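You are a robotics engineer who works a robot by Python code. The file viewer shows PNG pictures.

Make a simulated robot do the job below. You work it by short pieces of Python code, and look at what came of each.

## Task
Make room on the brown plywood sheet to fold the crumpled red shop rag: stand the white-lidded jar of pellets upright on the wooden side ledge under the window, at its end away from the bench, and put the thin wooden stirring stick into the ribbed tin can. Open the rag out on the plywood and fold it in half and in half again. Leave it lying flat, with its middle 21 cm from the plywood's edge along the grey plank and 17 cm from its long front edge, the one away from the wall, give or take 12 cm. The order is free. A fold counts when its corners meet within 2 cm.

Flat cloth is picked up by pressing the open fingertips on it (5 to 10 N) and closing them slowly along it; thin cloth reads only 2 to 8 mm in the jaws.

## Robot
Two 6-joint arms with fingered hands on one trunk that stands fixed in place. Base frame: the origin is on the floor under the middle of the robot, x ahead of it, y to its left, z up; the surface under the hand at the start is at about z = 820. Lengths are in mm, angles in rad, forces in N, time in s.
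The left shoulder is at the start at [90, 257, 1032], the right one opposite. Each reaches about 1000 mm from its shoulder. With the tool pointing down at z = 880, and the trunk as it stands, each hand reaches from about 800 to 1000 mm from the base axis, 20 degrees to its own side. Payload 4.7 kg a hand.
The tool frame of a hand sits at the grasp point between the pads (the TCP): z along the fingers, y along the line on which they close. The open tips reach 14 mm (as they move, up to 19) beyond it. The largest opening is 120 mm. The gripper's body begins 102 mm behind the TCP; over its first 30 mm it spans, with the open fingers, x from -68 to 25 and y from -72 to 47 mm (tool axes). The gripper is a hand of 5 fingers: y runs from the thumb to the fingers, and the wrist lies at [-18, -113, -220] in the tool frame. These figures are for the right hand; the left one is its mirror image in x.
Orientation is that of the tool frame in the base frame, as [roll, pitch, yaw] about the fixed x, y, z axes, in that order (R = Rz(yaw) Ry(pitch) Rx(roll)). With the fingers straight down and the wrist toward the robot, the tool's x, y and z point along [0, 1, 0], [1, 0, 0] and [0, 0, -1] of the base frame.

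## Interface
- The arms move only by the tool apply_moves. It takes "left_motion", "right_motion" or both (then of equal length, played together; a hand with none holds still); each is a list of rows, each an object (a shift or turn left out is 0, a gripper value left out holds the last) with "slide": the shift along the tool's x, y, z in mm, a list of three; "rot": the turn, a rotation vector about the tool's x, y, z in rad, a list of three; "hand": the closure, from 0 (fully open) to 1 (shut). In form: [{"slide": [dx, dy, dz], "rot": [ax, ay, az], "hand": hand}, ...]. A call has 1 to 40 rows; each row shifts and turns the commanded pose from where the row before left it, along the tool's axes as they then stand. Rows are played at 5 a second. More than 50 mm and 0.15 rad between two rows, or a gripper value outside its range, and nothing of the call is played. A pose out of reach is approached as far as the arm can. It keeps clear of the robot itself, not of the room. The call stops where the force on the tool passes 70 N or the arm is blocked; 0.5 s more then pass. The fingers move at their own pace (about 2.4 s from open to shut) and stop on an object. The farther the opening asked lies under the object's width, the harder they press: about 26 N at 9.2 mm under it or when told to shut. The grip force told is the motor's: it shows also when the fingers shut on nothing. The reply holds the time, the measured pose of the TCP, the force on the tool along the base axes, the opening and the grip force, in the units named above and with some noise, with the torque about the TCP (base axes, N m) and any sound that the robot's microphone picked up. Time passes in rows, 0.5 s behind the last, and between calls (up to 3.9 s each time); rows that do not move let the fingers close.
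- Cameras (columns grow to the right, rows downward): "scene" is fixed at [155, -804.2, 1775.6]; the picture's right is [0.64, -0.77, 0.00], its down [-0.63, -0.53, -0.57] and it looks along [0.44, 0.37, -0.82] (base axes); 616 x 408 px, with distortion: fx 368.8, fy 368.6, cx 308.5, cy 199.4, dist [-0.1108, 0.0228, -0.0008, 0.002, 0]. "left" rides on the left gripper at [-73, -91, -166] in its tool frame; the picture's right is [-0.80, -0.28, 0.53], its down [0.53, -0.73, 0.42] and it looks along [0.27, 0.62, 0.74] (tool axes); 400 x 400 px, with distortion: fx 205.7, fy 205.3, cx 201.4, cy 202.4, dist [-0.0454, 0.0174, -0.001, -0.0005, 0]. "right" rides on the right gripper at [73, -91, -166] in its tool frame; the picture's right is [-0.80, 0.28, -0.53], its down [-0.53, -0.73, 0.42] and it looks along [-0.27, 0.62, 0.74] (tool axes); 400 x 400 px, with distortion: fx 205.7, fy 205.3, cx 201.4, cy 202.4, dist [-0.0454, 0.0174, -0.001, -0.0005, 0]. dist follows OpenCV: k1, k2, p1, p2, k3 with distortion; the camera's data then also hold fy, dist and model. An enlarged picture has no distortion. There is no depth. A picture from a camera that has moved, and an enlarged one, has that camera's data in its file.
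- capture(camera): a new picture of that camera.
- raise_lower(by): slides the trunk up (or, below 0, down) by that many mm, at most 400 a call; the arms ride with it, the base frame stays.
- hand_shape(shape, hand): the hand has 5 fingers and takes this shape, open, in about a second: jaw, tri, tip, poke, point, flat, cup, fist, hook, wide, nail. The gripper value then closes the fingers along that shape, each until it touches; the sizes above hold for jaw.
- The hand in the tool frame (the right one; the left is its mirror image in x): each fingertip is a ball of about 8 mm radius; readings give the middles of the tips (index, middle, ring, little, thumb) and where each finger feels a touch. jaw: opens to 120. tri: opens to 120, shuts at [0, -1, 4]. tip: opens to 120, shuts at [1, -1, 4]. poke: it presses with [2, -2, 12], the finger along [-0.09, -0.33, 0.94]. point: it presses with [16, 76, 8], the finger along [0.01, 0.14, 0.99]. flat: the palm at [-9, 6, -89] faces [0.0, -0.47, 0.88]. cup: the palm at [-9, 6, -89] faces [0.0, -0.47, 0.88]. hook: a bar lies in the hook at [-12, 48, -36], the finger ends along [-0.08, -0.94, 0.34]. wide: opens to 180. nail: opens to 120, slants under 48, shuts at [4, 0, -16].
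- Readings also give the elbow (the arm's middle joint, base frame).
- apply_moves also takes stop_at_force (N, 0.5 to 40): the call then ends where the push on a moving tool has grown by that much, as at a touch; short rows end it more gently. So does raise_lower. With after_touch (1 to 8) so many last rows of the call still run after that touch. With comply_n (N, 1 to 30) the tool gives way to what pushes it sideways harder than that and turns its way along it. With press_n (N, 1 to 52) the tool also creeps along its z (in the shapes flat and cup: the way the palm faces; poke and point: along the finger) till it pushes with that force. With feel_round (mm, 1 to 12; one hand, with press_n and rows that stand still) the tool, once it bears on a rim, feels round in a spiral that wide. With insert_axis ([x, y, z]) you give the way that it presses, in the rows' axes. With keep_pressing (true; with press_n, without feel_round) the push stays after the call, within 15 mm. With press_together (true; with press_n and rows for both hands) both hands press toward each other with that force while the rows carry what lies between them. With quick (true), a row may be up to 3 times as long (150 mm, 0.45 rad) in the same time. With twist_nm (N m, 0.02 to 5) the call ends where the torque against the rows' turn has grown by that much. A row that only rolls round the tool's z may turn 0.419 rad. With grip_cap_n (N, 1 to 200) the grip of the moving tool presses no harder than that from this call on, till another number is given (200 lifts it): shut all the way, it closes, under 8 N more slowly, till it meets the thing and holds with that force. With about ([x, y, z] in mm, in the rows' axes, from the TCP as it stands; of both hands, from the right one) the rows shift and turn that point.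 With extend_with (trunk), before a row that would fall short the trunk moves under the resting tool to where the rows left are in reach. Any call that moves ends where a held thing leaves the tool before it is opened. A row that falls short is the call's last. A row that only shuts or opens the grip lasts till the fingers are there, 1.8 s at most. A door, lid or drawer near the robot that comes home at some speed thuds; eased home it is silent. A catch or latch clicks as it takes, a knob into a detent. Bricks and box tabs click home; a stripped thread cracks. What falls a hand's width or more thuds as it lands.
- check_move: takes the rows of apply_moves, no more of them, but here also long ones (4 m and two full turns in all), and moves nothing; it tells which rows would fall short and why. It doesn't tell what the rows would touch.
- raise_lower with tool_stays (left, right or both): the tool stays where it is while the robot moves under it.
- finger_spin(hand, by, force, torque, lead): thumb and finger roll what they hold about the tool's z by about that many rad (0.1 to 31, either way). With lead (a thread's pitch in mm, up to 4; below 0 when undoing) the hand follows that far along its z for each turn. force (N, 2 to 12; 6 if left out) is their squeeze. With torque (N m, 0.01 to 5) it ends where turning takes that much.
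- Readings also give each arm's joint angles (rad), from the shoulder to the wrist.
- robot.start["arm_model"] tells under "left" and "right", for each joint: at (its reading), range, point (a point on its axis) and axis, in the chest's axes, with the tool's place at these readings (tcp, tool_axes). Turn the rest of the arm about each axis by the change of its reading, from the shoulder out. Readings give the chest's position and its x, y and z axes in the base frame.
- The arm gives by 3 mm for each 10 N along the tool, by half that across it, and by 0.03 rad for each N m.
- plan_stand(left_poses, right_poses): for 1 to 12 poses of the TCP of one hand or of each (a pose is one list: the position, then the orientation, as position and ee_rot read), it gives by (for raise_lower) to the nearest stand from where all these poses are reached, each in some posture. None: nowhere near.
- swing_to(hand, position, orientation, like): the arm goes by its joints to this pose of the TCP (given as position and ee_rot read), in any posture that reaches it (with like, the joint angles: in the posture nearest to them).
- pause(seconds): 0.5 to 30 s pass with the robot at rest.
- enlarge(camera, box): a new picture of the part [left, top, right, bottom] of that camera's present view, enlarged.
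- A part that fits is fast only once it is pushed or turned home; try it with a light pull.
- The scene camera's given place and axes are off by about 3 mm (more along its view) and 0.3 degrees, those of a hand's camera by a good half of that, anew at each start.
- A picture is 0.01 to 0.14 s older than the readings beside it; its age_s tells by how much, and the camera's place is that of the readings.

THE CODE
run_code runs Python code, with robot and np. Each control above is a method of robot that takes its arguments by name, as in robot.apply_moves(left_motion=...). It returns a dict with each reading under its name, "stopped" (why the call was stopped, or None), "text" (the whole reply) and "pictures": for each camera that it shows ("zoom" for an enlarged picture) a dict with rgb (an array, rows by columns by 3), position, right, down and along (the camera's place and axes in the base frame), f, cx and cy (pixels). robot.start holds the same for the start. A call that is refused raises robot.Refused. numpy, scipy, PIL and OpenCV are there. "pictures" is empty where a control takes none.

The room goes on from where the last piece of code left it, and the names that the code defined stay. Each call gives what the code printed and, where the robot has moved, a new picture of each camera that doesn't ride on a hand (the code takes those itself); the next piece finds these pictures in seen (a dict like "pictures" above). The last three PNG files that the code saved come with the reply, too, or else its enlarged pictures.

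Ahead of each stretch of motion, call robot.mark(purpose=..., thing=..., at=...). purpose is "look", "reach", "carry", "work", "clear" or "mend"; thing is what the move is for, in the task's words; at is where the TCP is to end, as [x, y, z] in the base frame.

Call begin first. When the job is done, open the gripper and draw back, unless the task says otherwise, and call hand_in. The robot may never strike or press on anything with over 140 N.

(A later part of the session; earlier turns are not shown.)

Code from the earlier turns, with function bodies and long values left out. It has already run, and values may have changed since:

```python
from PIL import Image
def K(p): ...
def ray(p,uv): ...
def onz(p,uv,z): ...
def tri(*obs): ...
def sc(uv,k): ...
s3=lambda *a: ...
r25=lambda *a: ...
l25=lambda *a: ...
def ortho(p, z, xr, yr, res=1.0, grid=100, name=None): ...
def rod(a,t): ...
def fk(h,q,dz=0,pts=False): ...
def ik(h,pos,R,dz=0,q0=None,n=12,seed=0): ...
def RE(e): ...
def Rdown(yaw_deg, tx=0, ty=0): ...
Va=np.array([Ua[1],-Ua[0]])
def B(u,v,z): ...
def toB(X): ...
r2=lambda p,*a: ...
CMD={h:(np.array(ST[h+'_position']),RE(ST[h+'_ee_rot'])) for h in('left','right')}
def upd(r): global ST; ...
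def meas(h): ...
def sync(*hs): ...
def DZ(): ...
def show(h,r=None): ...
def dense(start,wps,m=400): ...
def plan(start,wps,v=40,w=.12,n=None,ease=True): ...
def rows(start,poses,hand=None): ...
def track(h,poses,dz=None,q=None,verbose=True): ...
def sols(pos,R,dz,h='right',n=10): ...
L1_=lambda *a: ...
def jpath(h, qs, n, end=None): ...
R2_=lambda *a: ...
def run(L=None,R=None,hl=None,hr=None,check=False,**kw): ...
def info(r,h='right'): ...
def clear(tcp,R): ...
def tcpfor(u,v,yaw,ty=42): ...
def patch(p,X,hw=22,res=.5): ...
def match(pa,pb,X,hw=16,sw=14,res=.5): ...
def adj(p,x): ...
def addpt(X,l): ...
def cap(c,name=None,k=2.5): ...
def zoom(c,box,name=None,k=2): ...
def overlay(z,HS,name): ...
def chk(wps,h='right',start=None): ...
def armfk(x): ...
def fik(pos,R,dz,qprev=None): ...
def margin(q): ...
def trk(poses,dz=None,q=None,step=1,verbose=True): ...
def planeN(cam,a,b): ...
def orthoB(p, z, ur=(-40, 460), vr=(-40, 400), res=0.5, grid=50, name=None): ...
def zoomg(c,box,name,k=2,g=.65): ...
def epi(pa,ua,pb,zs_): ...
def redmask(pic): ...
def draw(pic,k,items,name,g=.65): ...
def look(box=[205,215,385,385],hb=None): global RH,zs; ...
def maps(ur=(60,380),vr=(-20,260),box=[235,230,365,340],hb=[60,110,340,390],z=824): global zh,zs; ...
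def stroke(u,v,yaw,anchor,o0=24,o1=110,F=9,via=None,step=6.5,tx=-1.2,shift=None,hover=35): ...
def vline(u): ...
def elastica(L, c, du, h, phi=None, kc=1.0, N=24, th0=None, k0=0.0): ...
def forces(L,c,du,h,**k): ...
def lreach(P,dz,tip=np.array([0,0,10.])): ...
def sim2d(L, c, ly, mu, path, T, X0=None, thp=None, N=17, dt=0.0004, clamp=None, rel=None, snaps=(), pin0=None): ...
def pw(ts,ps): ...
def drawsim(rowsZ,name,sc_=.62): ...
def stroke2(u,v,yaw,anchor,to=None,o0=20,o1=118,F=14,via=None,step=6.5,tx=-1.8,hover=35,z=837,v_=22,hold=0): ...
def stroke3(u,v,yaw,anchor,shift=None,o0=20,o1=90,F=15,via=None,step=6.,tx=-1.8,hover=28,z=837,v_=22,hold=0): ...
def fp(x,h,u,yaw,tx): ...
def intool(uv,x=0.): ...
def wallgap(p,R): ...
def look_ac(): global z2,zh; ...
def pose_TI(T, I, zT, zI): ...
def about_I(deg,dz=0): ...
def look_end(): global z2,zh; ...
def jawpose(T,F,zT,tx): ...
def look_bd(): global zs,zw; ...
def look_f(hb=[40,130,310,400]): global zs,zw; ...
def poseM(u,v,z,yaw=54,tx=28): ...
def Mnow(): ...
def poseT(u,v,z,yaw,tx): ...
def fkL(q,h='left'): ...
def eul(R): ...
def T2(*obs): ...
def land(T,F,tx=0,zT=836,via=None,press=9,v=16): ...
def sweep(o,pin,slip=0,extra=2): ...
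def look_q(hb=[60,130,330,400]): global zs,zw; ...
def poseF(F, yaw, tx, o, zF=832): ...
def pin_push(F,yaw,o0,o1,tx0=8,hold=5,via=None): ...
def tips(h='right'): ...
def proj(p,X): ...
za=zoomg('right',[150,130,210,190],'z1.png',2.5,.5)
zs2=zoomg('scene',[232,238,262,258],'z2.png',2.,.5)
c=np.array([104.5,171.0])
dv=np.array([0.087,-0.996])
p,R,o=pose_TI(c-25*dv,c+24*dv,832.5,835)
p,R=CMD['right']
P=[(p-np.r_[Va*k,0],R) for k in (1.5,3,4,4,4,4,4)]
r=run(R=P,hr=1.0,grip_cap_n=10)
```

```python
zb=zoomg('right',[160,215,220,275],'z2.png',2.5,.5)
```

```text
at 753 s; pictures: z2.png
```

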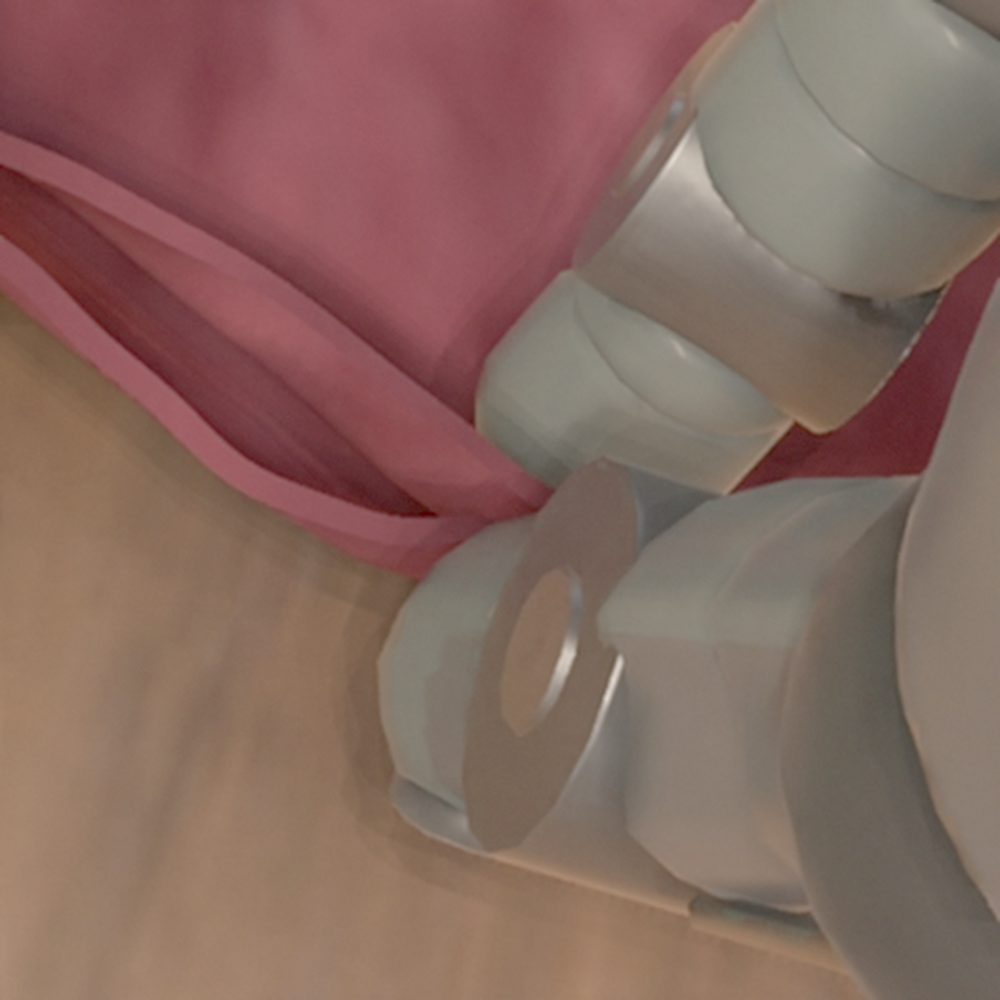

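```python
tP=np.array([1.3,-2.6,4.9])
def poseP(u,v,z,yaw,tx):
    R=Rdown(yaw,tx=tx);return (B(u,v,z)-R@tP,R)
W=[poseP(105,160,842,41,0),poseP(106,140,853,42,2),poseP(108,115,866,44,7),poseP(109,92,878,45,14),poseP(109,70,886,45,21)]
robot.mark(purpose='work',thing='red shop rag',at=list(W[-1][0]))
P=plan(CMD['right'],W,v=9,w=.06)
if run(R=P,hr=1.0,check=True):
    r=run(R=P,hr=1.0);info(r);print(np.round(tips(),1))
look_q([20,110,310,400])
```

```text
every row is in reach
EXTRA {"right joints allow a turn about the tool's z of": [2.443, -0.873]}
right pos [ 396.9 -397.9  890.6] B [112.29  68.59 890.6 ] cmd-meas [ 0.55  3.37 -0.96] rot err 0.003 F [0.1, -0.6, -0.1] open 0.0 grip 10.4 q [-0.07, 0.5, 0.0, 2.01, 0.67, -1.65, -0.57] dz 442 stopped None
['right_ft_torque: [-0.01, -0.01, -0.01]', 'right_fingertips: [[2.4, 3.5, 4.8], [-10.3, -2.6, -70.8], [-29.7, -5.2, -78.2], [-43.7, -6.3, -84.2], [1.2, -11.4, 4.5]]']
[[109.9  67.1 884.9]
 [122.5  45.5 957.6]
 [141.8  45.3 965.5]
 [155.8  44.1 971.5]
 [111.1  80.8 890.5]]
at 757 s; pictures: scene, z3.png, z1.png, o1.png
```

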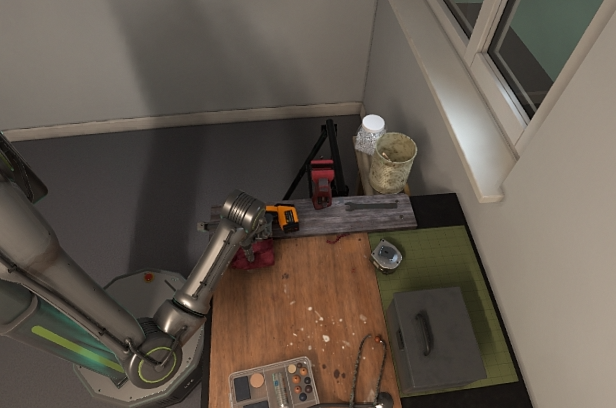

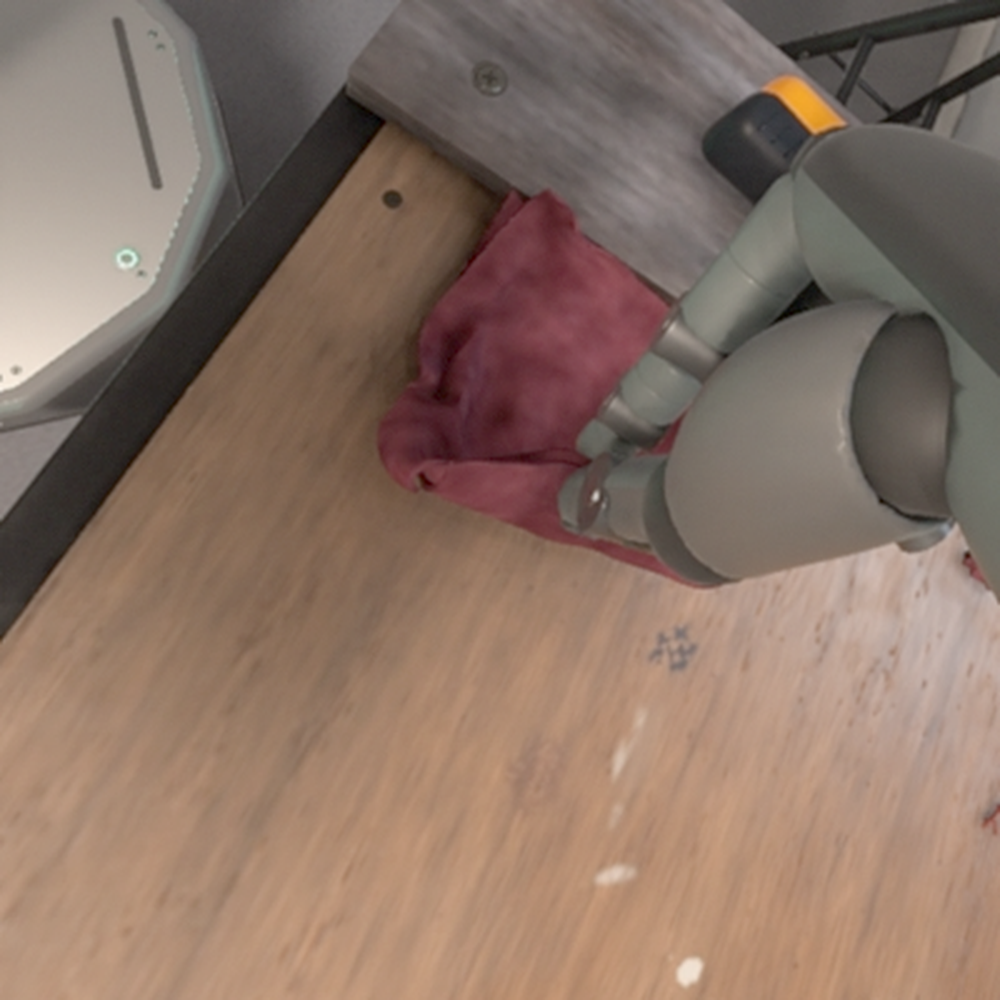

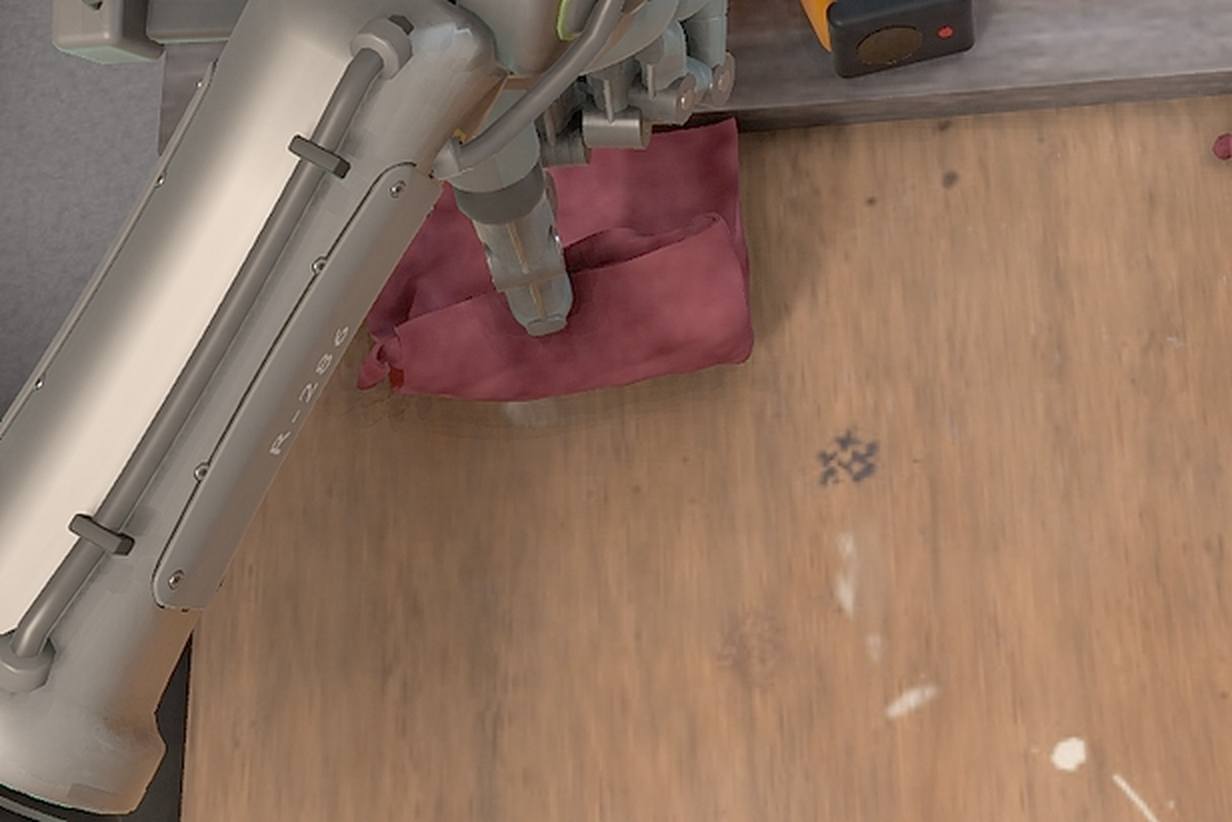

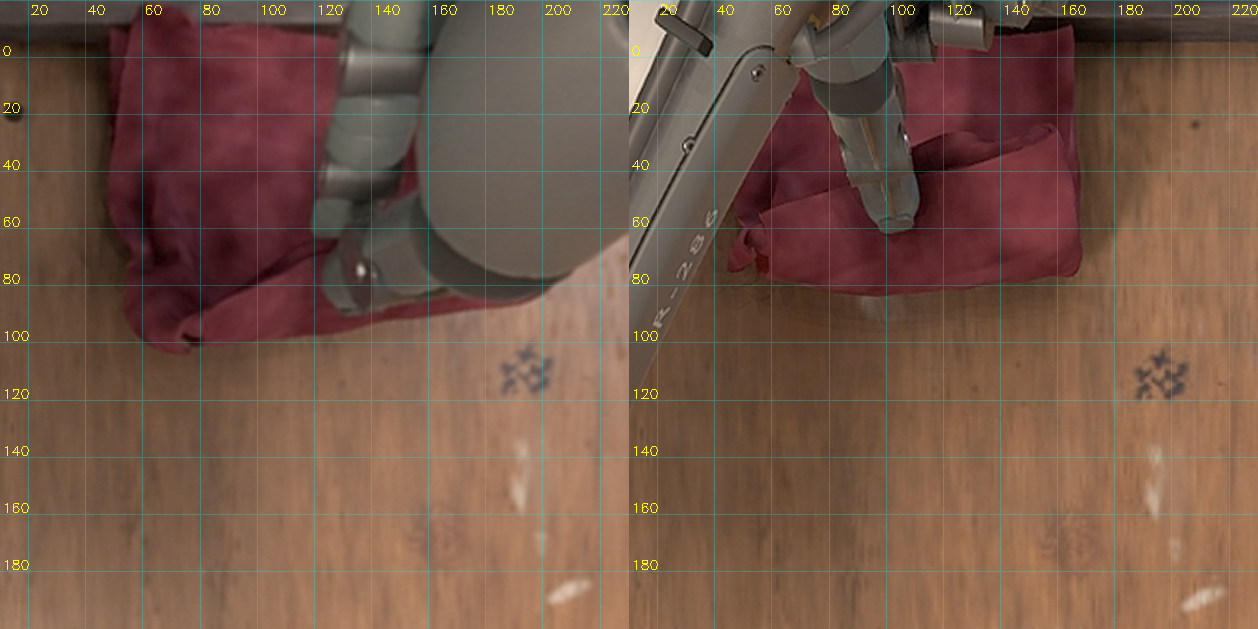

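```python
za=zoomg('right',[115,205,195,285],'z1.png',2.5,.5)
zs2=zoomg('scene',[232,238,287,275],'z2.png',2.,.5)
```

```text
at 757 s; pictures: z1.png, z2.png
```

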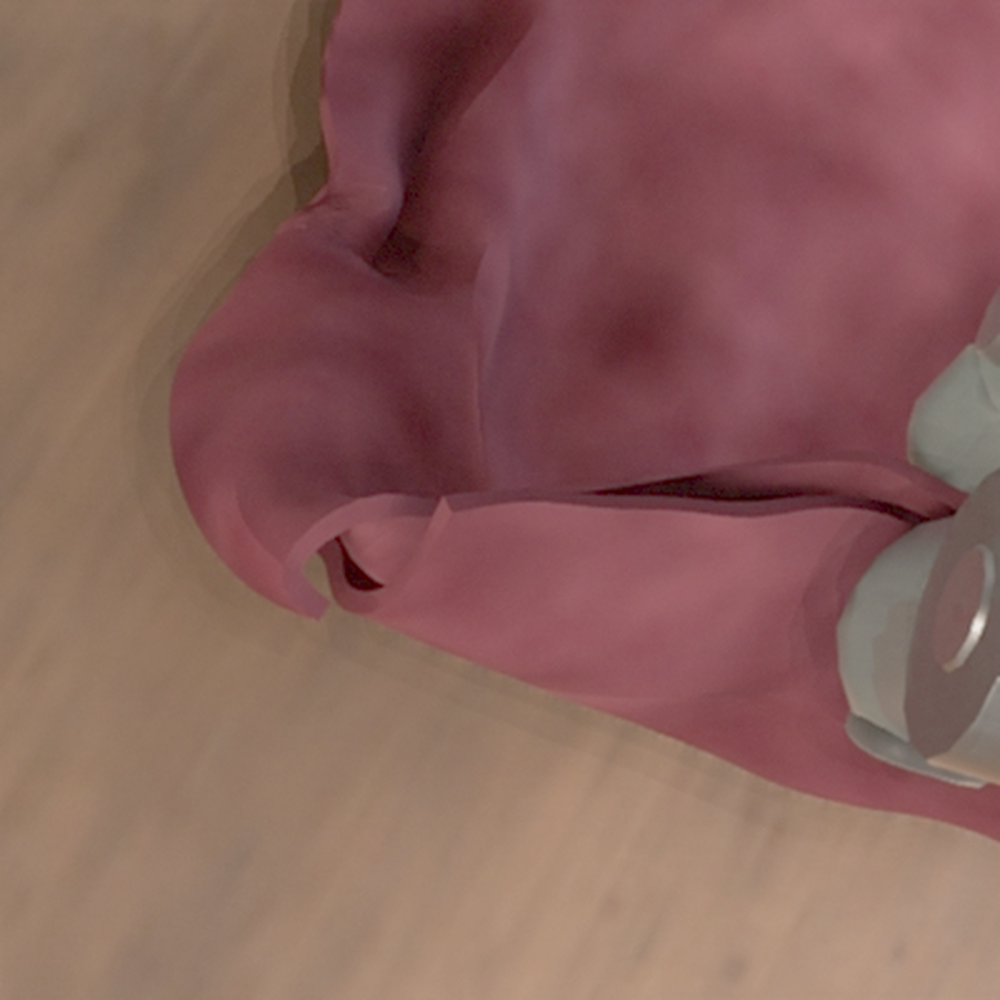

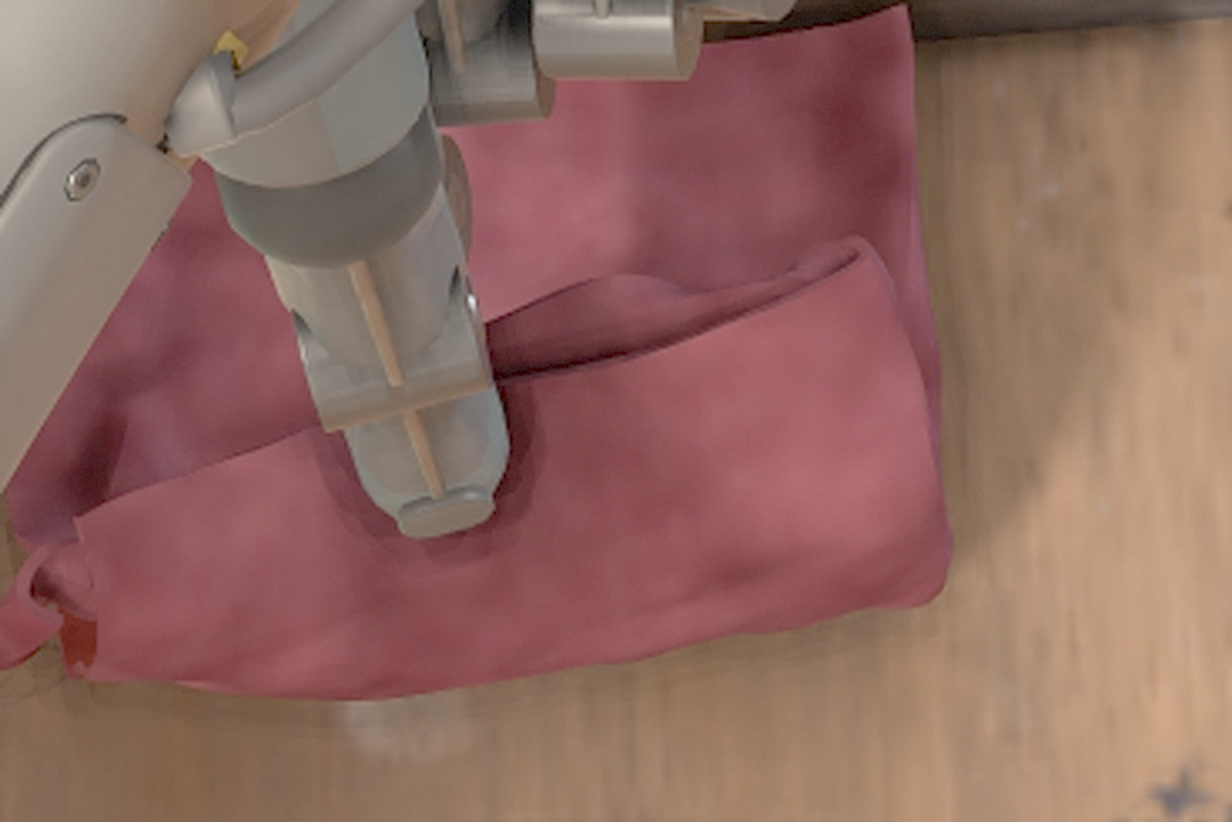

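```python
print('C',T2((zs2,(76,518),2),(za,(445,502),2.5)))
print('A',T2((zs2,(60,620),2),(za,(322,612),2.5)))
for z in (880,890,900): print('HR',z,toB(onz(zs2,np.array([862,245])/2,z)))
for z in (824,832): print('HL',z,toB(onz(zs2,np.array([905,5])/2,z)))
```

```text
C (array([ 69. ,  90.4, 897.5]), [0.1, 0.1])
A (array([ 66.5, 100.6, 891.5]), [0.2, 0.2])
HR 880 [162.36  53.13 880.  ]
HR 890 [163.09  58.38 890.  ]
HR 900 [163.83  63.64 900.  ]
HL 824 [165.01 -11.99 824.  ]
HL 832 [165.55  -7.48 832.  ]
at 757 s; pictures: none, as the robot has not moved
```

```python
tP=np.array([1.6,-3.6,4.7])
W=[poseP(108,48,881,41,24),poseP(106,28,869,38,22),poseP(105,17,856,37,12),poseP(105,14,850,37,3)]
robot.mark(purpose='work',thing='red shop rag',at=list(W[-1][0]))
P=plan(CMD['right'],W,v=8,w=.06)
if run(R=P,hr=1.0,check=True):
    r=run(R=P,hr=1.0);info(r);print(np.round(tips(),1))
zw=zoomg('right',[90,150,290,350],'z3.png',2.5,.5)
zs=zoomg('scene',[225,225,295,280],'z1.png',2.,.6)
Image.fromarray(np.hstack([orthoB(p,835,(20,200),(-30,110),res=.3,grid=20) for p in (zw,zs)])).save('o1.png')
```

```text
every row is in reach
EXTRA {"right joints allow a turn about the tool's z of": [2.443, -1.396]}
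right pos [ 433.7 -355.1  856.7] B [108.05  12.3  856.7 ] cmd-meas [ 0.68  1.99 -2.19] rot err 0.007 F [-0.2, 0.2, 0.4] open 0.0 grip 10.0 q [-0.16, 0.44, 0.0, 1.93, 0.74, -1.23, -0.57] dz 442 stopped None
['right_ft_torque: [-0.02, 0.02, -0.01]', 'right_fingertips: [[1.7, 6.3, 5.0], [-10.3, -2.6, -70.8], [-29.7, -5.2, -78.2], [-43.7, -6.3, -84.2], [1.2, -11.4, 4.5]]']
[[107.2   6.1 851.3]
 [118.   12.3 927.6]
 [136.9  17.1 935.2]
 [150.6  19.8 941.4]
 [105.3  23.7 852.8]]
at 760 s; pictures: scene, z3.png, z1.png, o1.png
```

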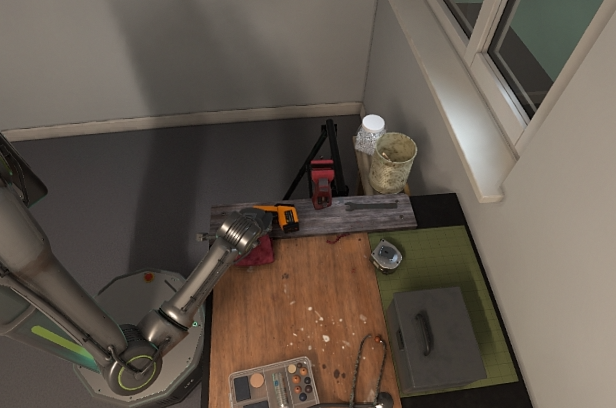

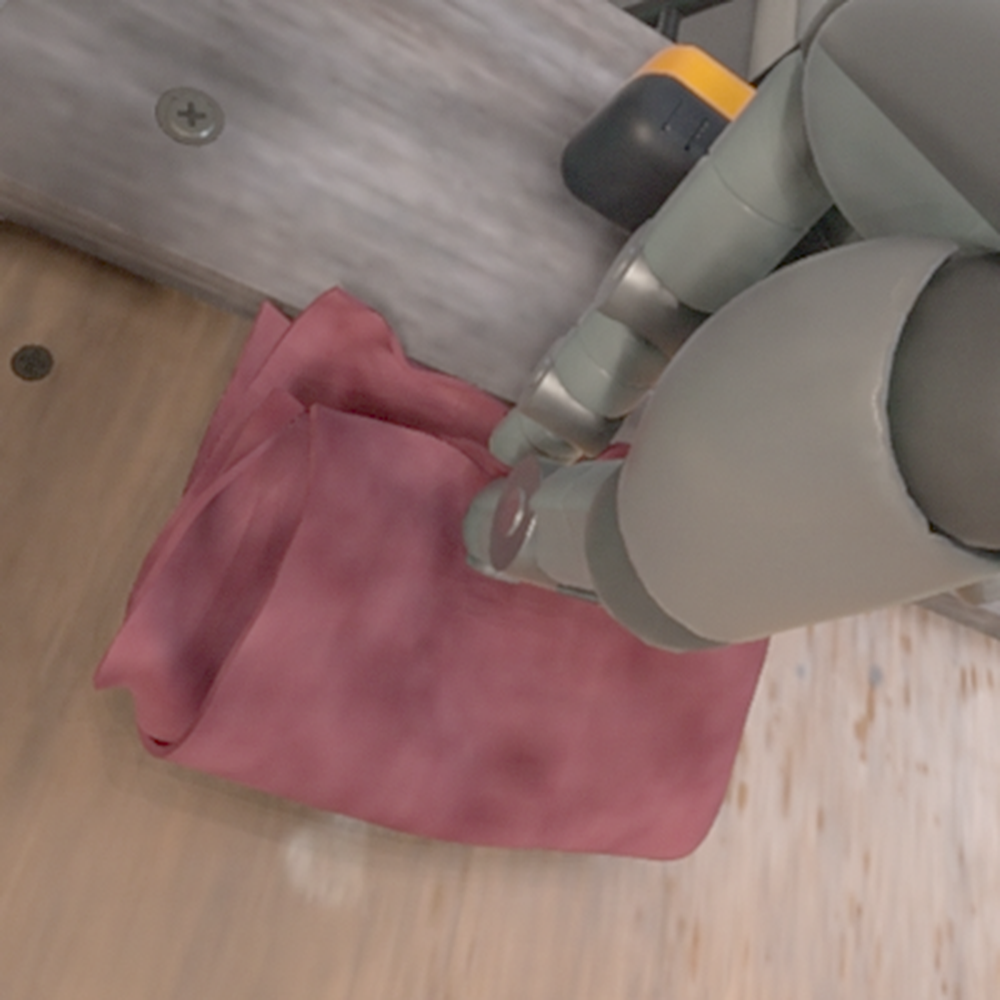

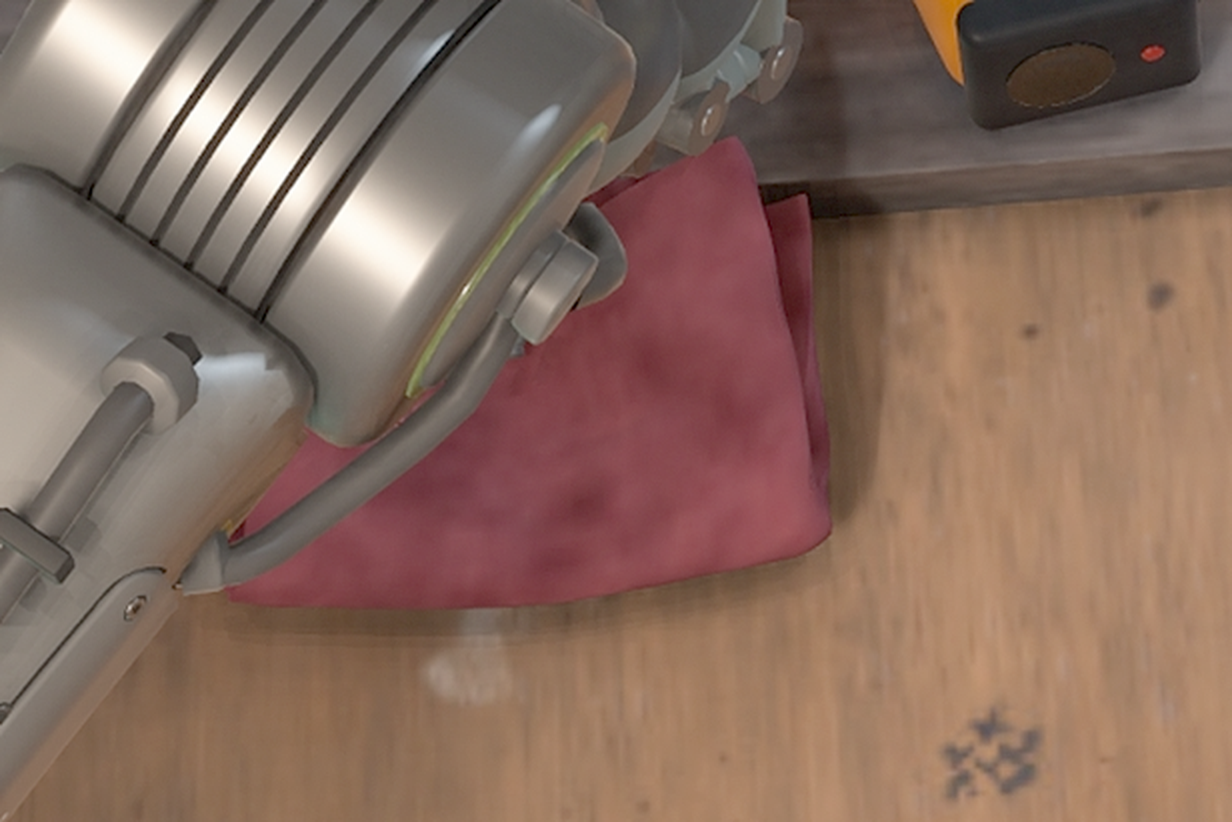

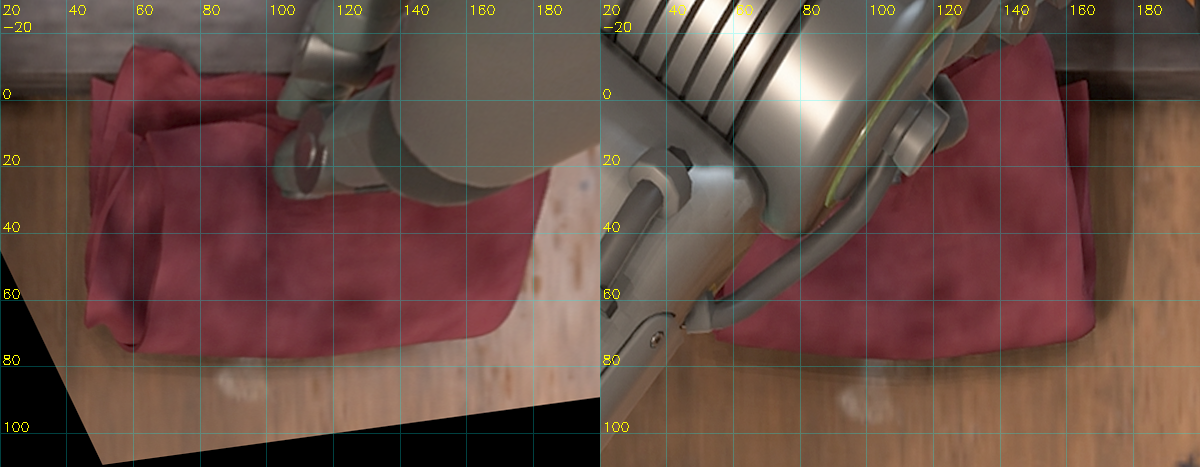

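```python
W=[poseP(105,11,851,24,8),poseP(104,9,851,12,10)]
robot.mark(purpose='work',thing='red shop rag',at=list(W[-1][0]))
P=plan(CMD['right'],W,v=8,w=.09)
if run(R=P,hr=1.0,check=True):
    r=run(R=P,hr=1.0);info(r);print(np.round(tips(),1))
def look_2(z=835):
    global zw,zs
    zw=zoomg('right',[90,150,290,350],'z3.png',2.5,.5)
    zs=zoomg('scene',[225,225,295,280],'z1.png',2.,.6)
    Image.fromarray(np.hstack([orthoB(p,z,(20,200),(-30,110),res=.3,grid=20) for p in (zw,zs)])).save('o1.png')
zw0=zw;look_2()
```

```text
every row is in reach
EXTRA {"right joints allow a turn about the tool's z of": [1.92, -1.745]}
right pos [ 436.2 -353.   855.1] B [108.33   9.05 855.1 ] cmd-meas [ 1.57  2.44 -0.1 ] rot err 0.004 F [-0.3, 0.0, 1.1] open 0.0 grip 10.0 q [-0.13, 0.33, 0.0, 1.99, 0.39, -1.36, -0.11] dz 442 stopped None
['right_ft_torque: [0.03, -0.02, 0.04]', 'right_fingertips: [[1.8, 4.8, 5.0], [-10.3, -2.6, -70.8], [-29.7, -5.2, -78.2], [-43.7, -6.3, -84.2], [1.2, -11.4, 4.5]]']
[[108.9   4.8 849.3]
 [122.    6.5 925.3]
 [137.6  18.1 933.1]
 [149.3  25.7 939.3]
 [100.8  18.5 852.6]]
at 762 s; pictures: scene, z3.png, z1.png, o1.png
```

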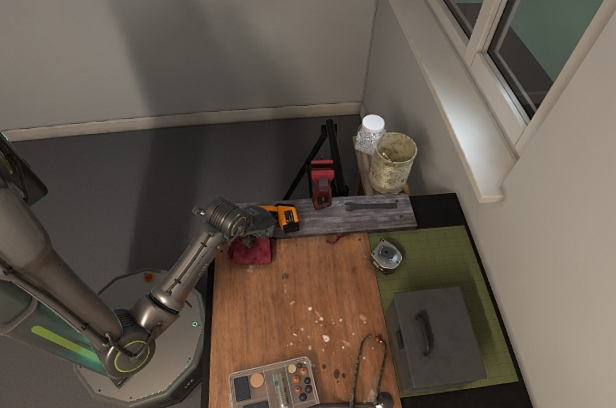

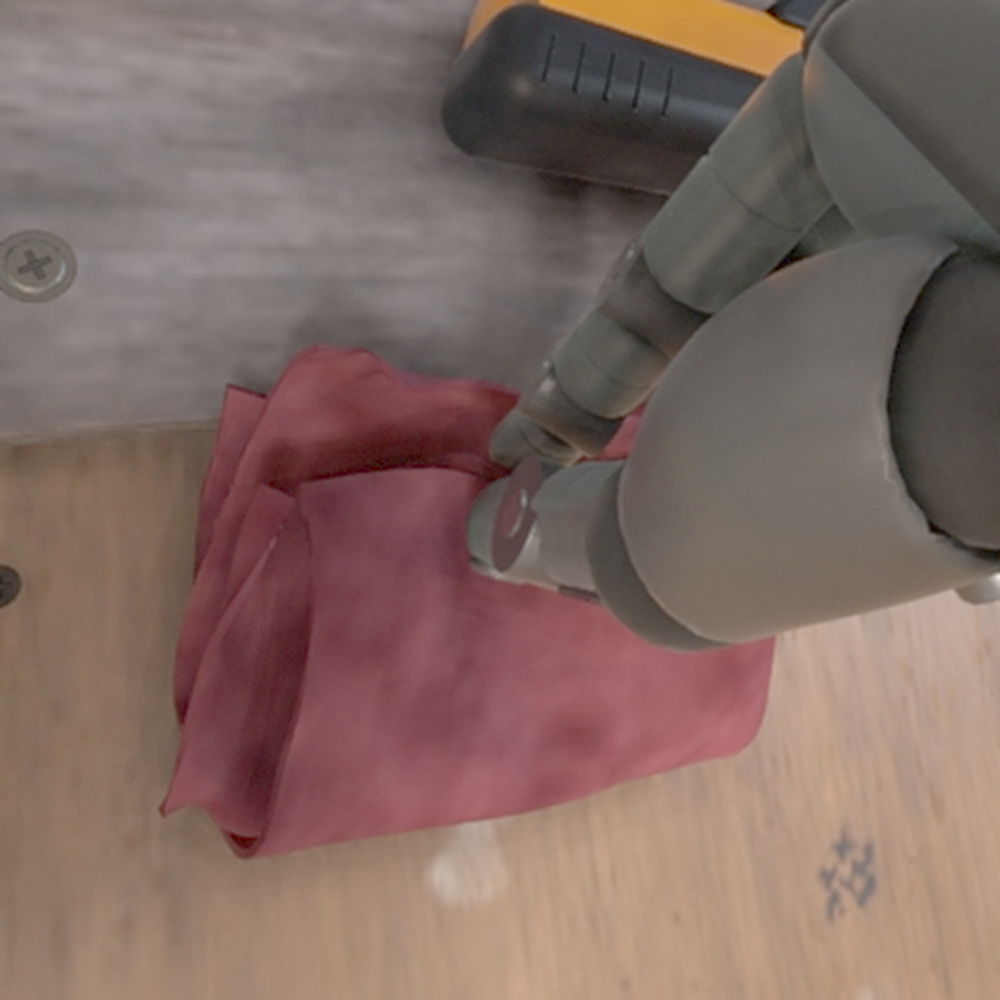

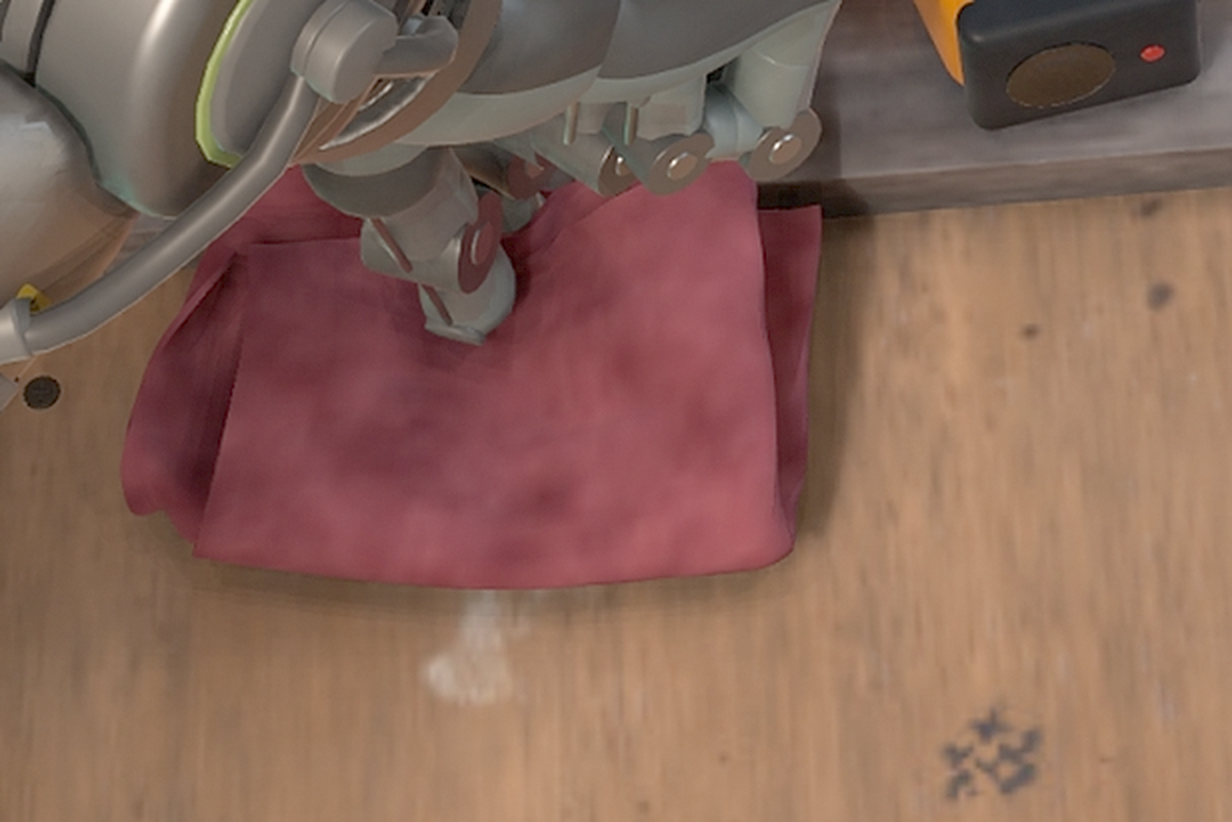

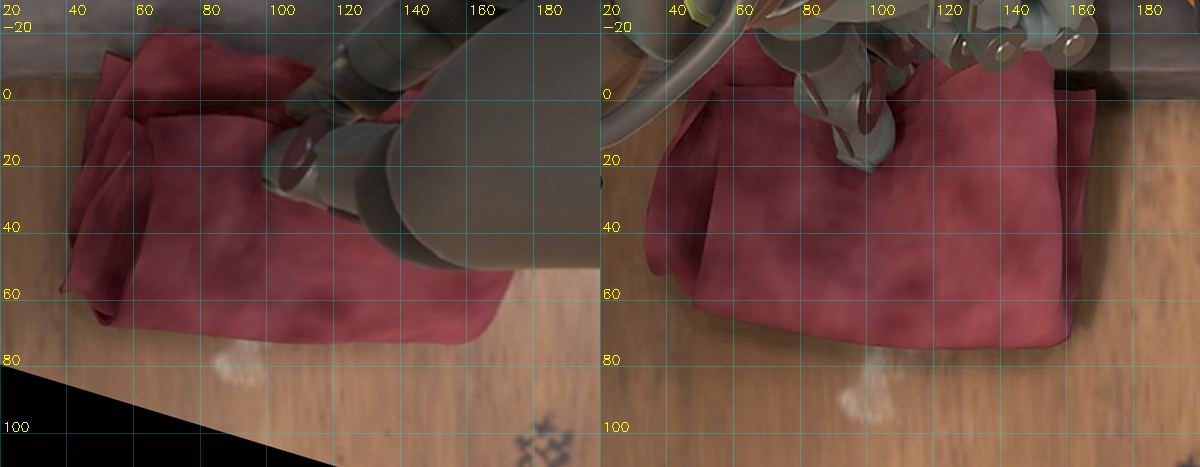

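```python
print('C',T2((zs,(247,244),2),(zw,(300,487),2.5)))
print('A',T2((zs,(236,254),2),(zw,(260,485),2.5)))
print('loop outer',T2((zs,(195,555),2),(zw,(245,857),2.5)))
print('loop inner',T2((zs,(135,513),2),(zw,(162,813),2.5)))
for z in (838,844): print('D',z,toB(onz(zw,np.array([228,385])/2.5,z)))
for z in (848,856): print('B',z,toB(onz(zw,np.array([315,347])/2.5,z)))
for z in (852,860,868): print('HR',z,toB(onz(zs,np.array([745,162])/2,z)))
for z in (824,832): print('HL',z,toB(onz(zs,np.array([820,206])/2,z)))
za=zoomg('right',[115,205,195,285],'z1.png',2.5,.5)
zb=zoomg('right',[105,265,185,345],'z2.png',2.5,.5)
```

```text
C (array([ 59.5,   7.4, 855.5]), [0.3, 0.3])
A (array([ 55.3,   5.2, 847. ]), [1.1, 1.1])
loop outer (array([ 49.6,  65.7, 842.8]), [0.1, 0.1])
loop inner (array([ 37.5,  56. , 842.4]), [0.3, 0.3])
D 838 [ 51.46 -13.93 838.  ]
D 844 [ 50.25 -12.88 844.  ]
B 848 [ 65.78 -18.69 848.  ]
B 856 [ 63.47 -17.01 856.  ]
HR 852 [155.49  -4.38 852.  ]
HR 860 [156.12   0.2  860.  ]
HR 868 [156.75   4.77 868.  ]
HL 824 [167.99  -8.99 824.  ]
HL 832 [168.5   -4.51 832.  ]
at 762 s; pictures: z1.png, z2.png
```

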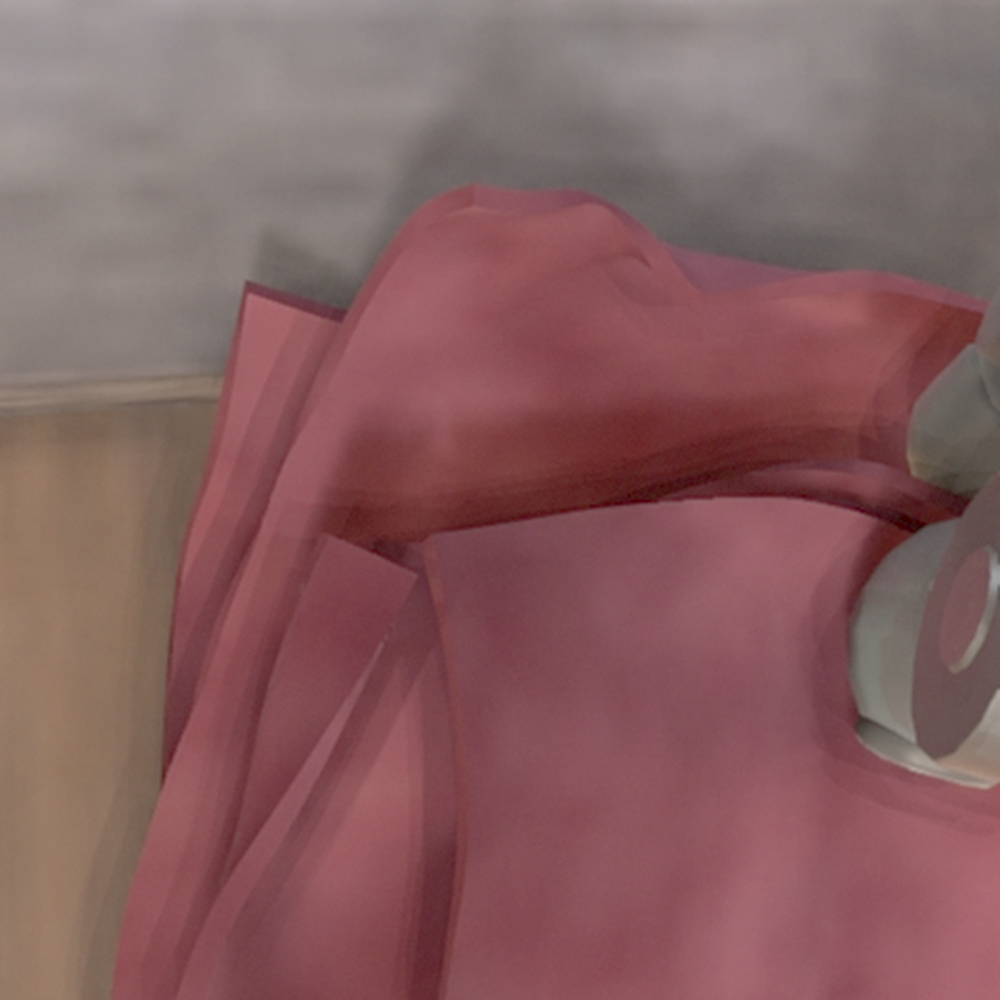

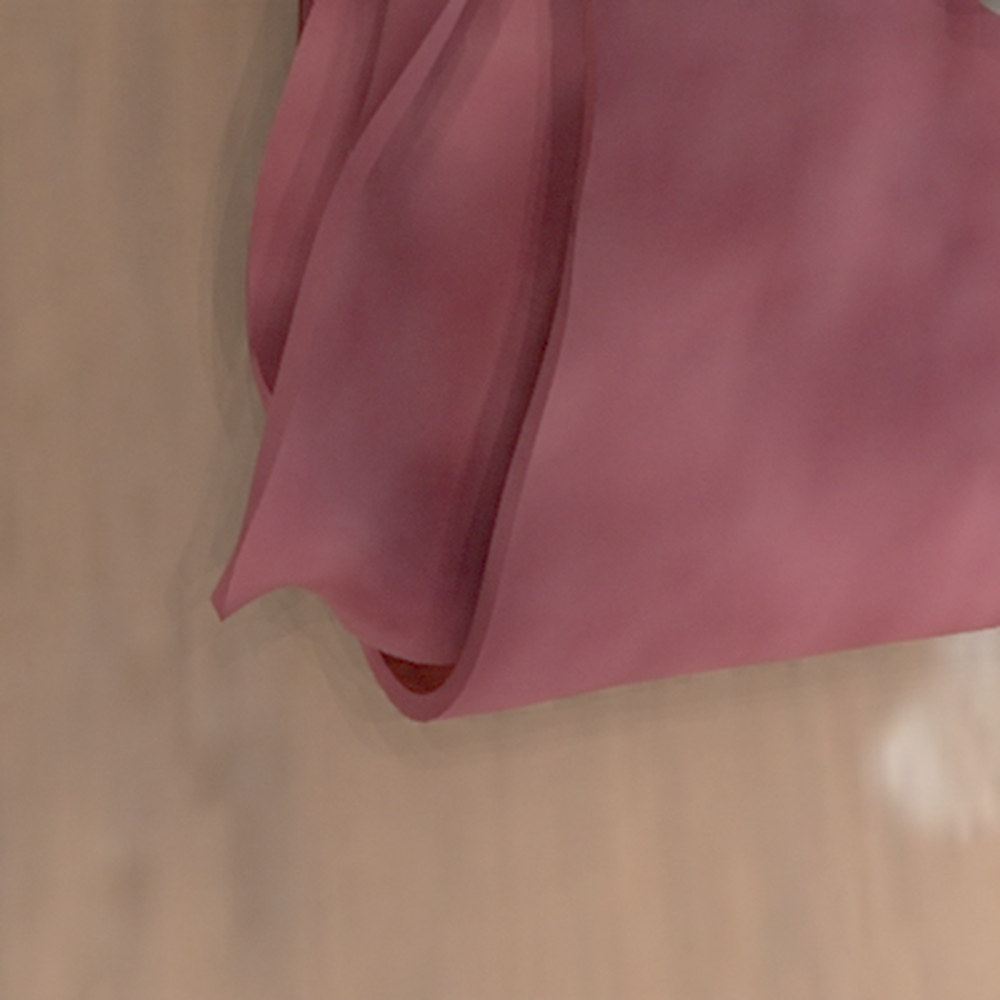

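```python
robot.mark(purpose='work',thing='red shop rag',at=list(B(106,62,840)))
W=[poseP(104,11,843,17,0),poseP(104,13,835.5,20,-9)]
P=plan(CMD['right'],W,v=6,w=.09)
r=run(R=P,hr=1.0);print(np.round(tips(),1))
p,R=CMD['right']
e=poseP(106,60,835,32,-9);e=(np.r_[e[0][:2],p[2]],e[1])
P=[(p,R)]*2+plan(CMD['right'],[e],v=11,w=.06)
r=run(R=P,hr=1.0,press_n=6);info(r);print(np.round(tips(),1))
def look_2(z=830,vr=(10,150),sb=[225,240,295,295]):
    global zw,zs
    zw=zoomg('right',[90,150,290,350],'z3.png',2.5,.5)
    zs=zoomg('scene',sb,'z1.png',2.,.6)
    Image.fromarray(np.hstack([orthoB(p,z,(20,200),vr,res=.3,grid=20) for p in (zw,zs)])).save('o1.png')
look_2()
```

```text
EXTRA {"right joints allow a turn about the tool's z of": [2.443, -2.094]}
right pos [ 432.2 -356.3  843.1] B [107.83  14.21 843.1 ] cmd-meas [ 1.34  3.03 -2.39] rot err 0.004 F [-0.7, 0.5, 3.6] open 0.0 grip 10.0 q [-0.3, 0.38, 0.0, 1.93, 0.66, -0.86, -0.4] dz 442 stopped None
[[108.6   8.4 838.9]
 [111.1  30.9 912.6]
 [127.1  42.5 919.6]
 [138.9  50.2 925.4]
 [102.3  23.3 836.9]]
EXTRA {"right joints allow a turn about the tool's z of": [2.618, -1.92]}
right pos [ 404.5 -387.7  841.1] B [110.45  56.   841.1 ] cmd-meas [0. 0. 0.] rot err 0.000 F [2.4, 2.0, 9.6] open 0.0 grip 10.2 q [-0.33, 0.53, 0.0, 1.87, 1.0, -0.83, -0.7] dz 442 stopped None
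['right_ft_torque: [-0.03, 0.06, -0.03]', 'right_fingertips: [[3.0, 5.6, 5.3], [-10.3, -2.6, -70.8], [-29.7, -5.2, -78.2], [-43.7, -6.3, -84.2], [0.7, -9.8, 4.9]]']
[[109.   49.1 836.7]
 [116.7  71.8 910.6]
 [134.7  79.8 917.7]
 [147.8  85.  923.6]
 [107.8  64.5 834.7]]
at 767 s; pictures: scene, z3.png, z1.png, o1.png
```

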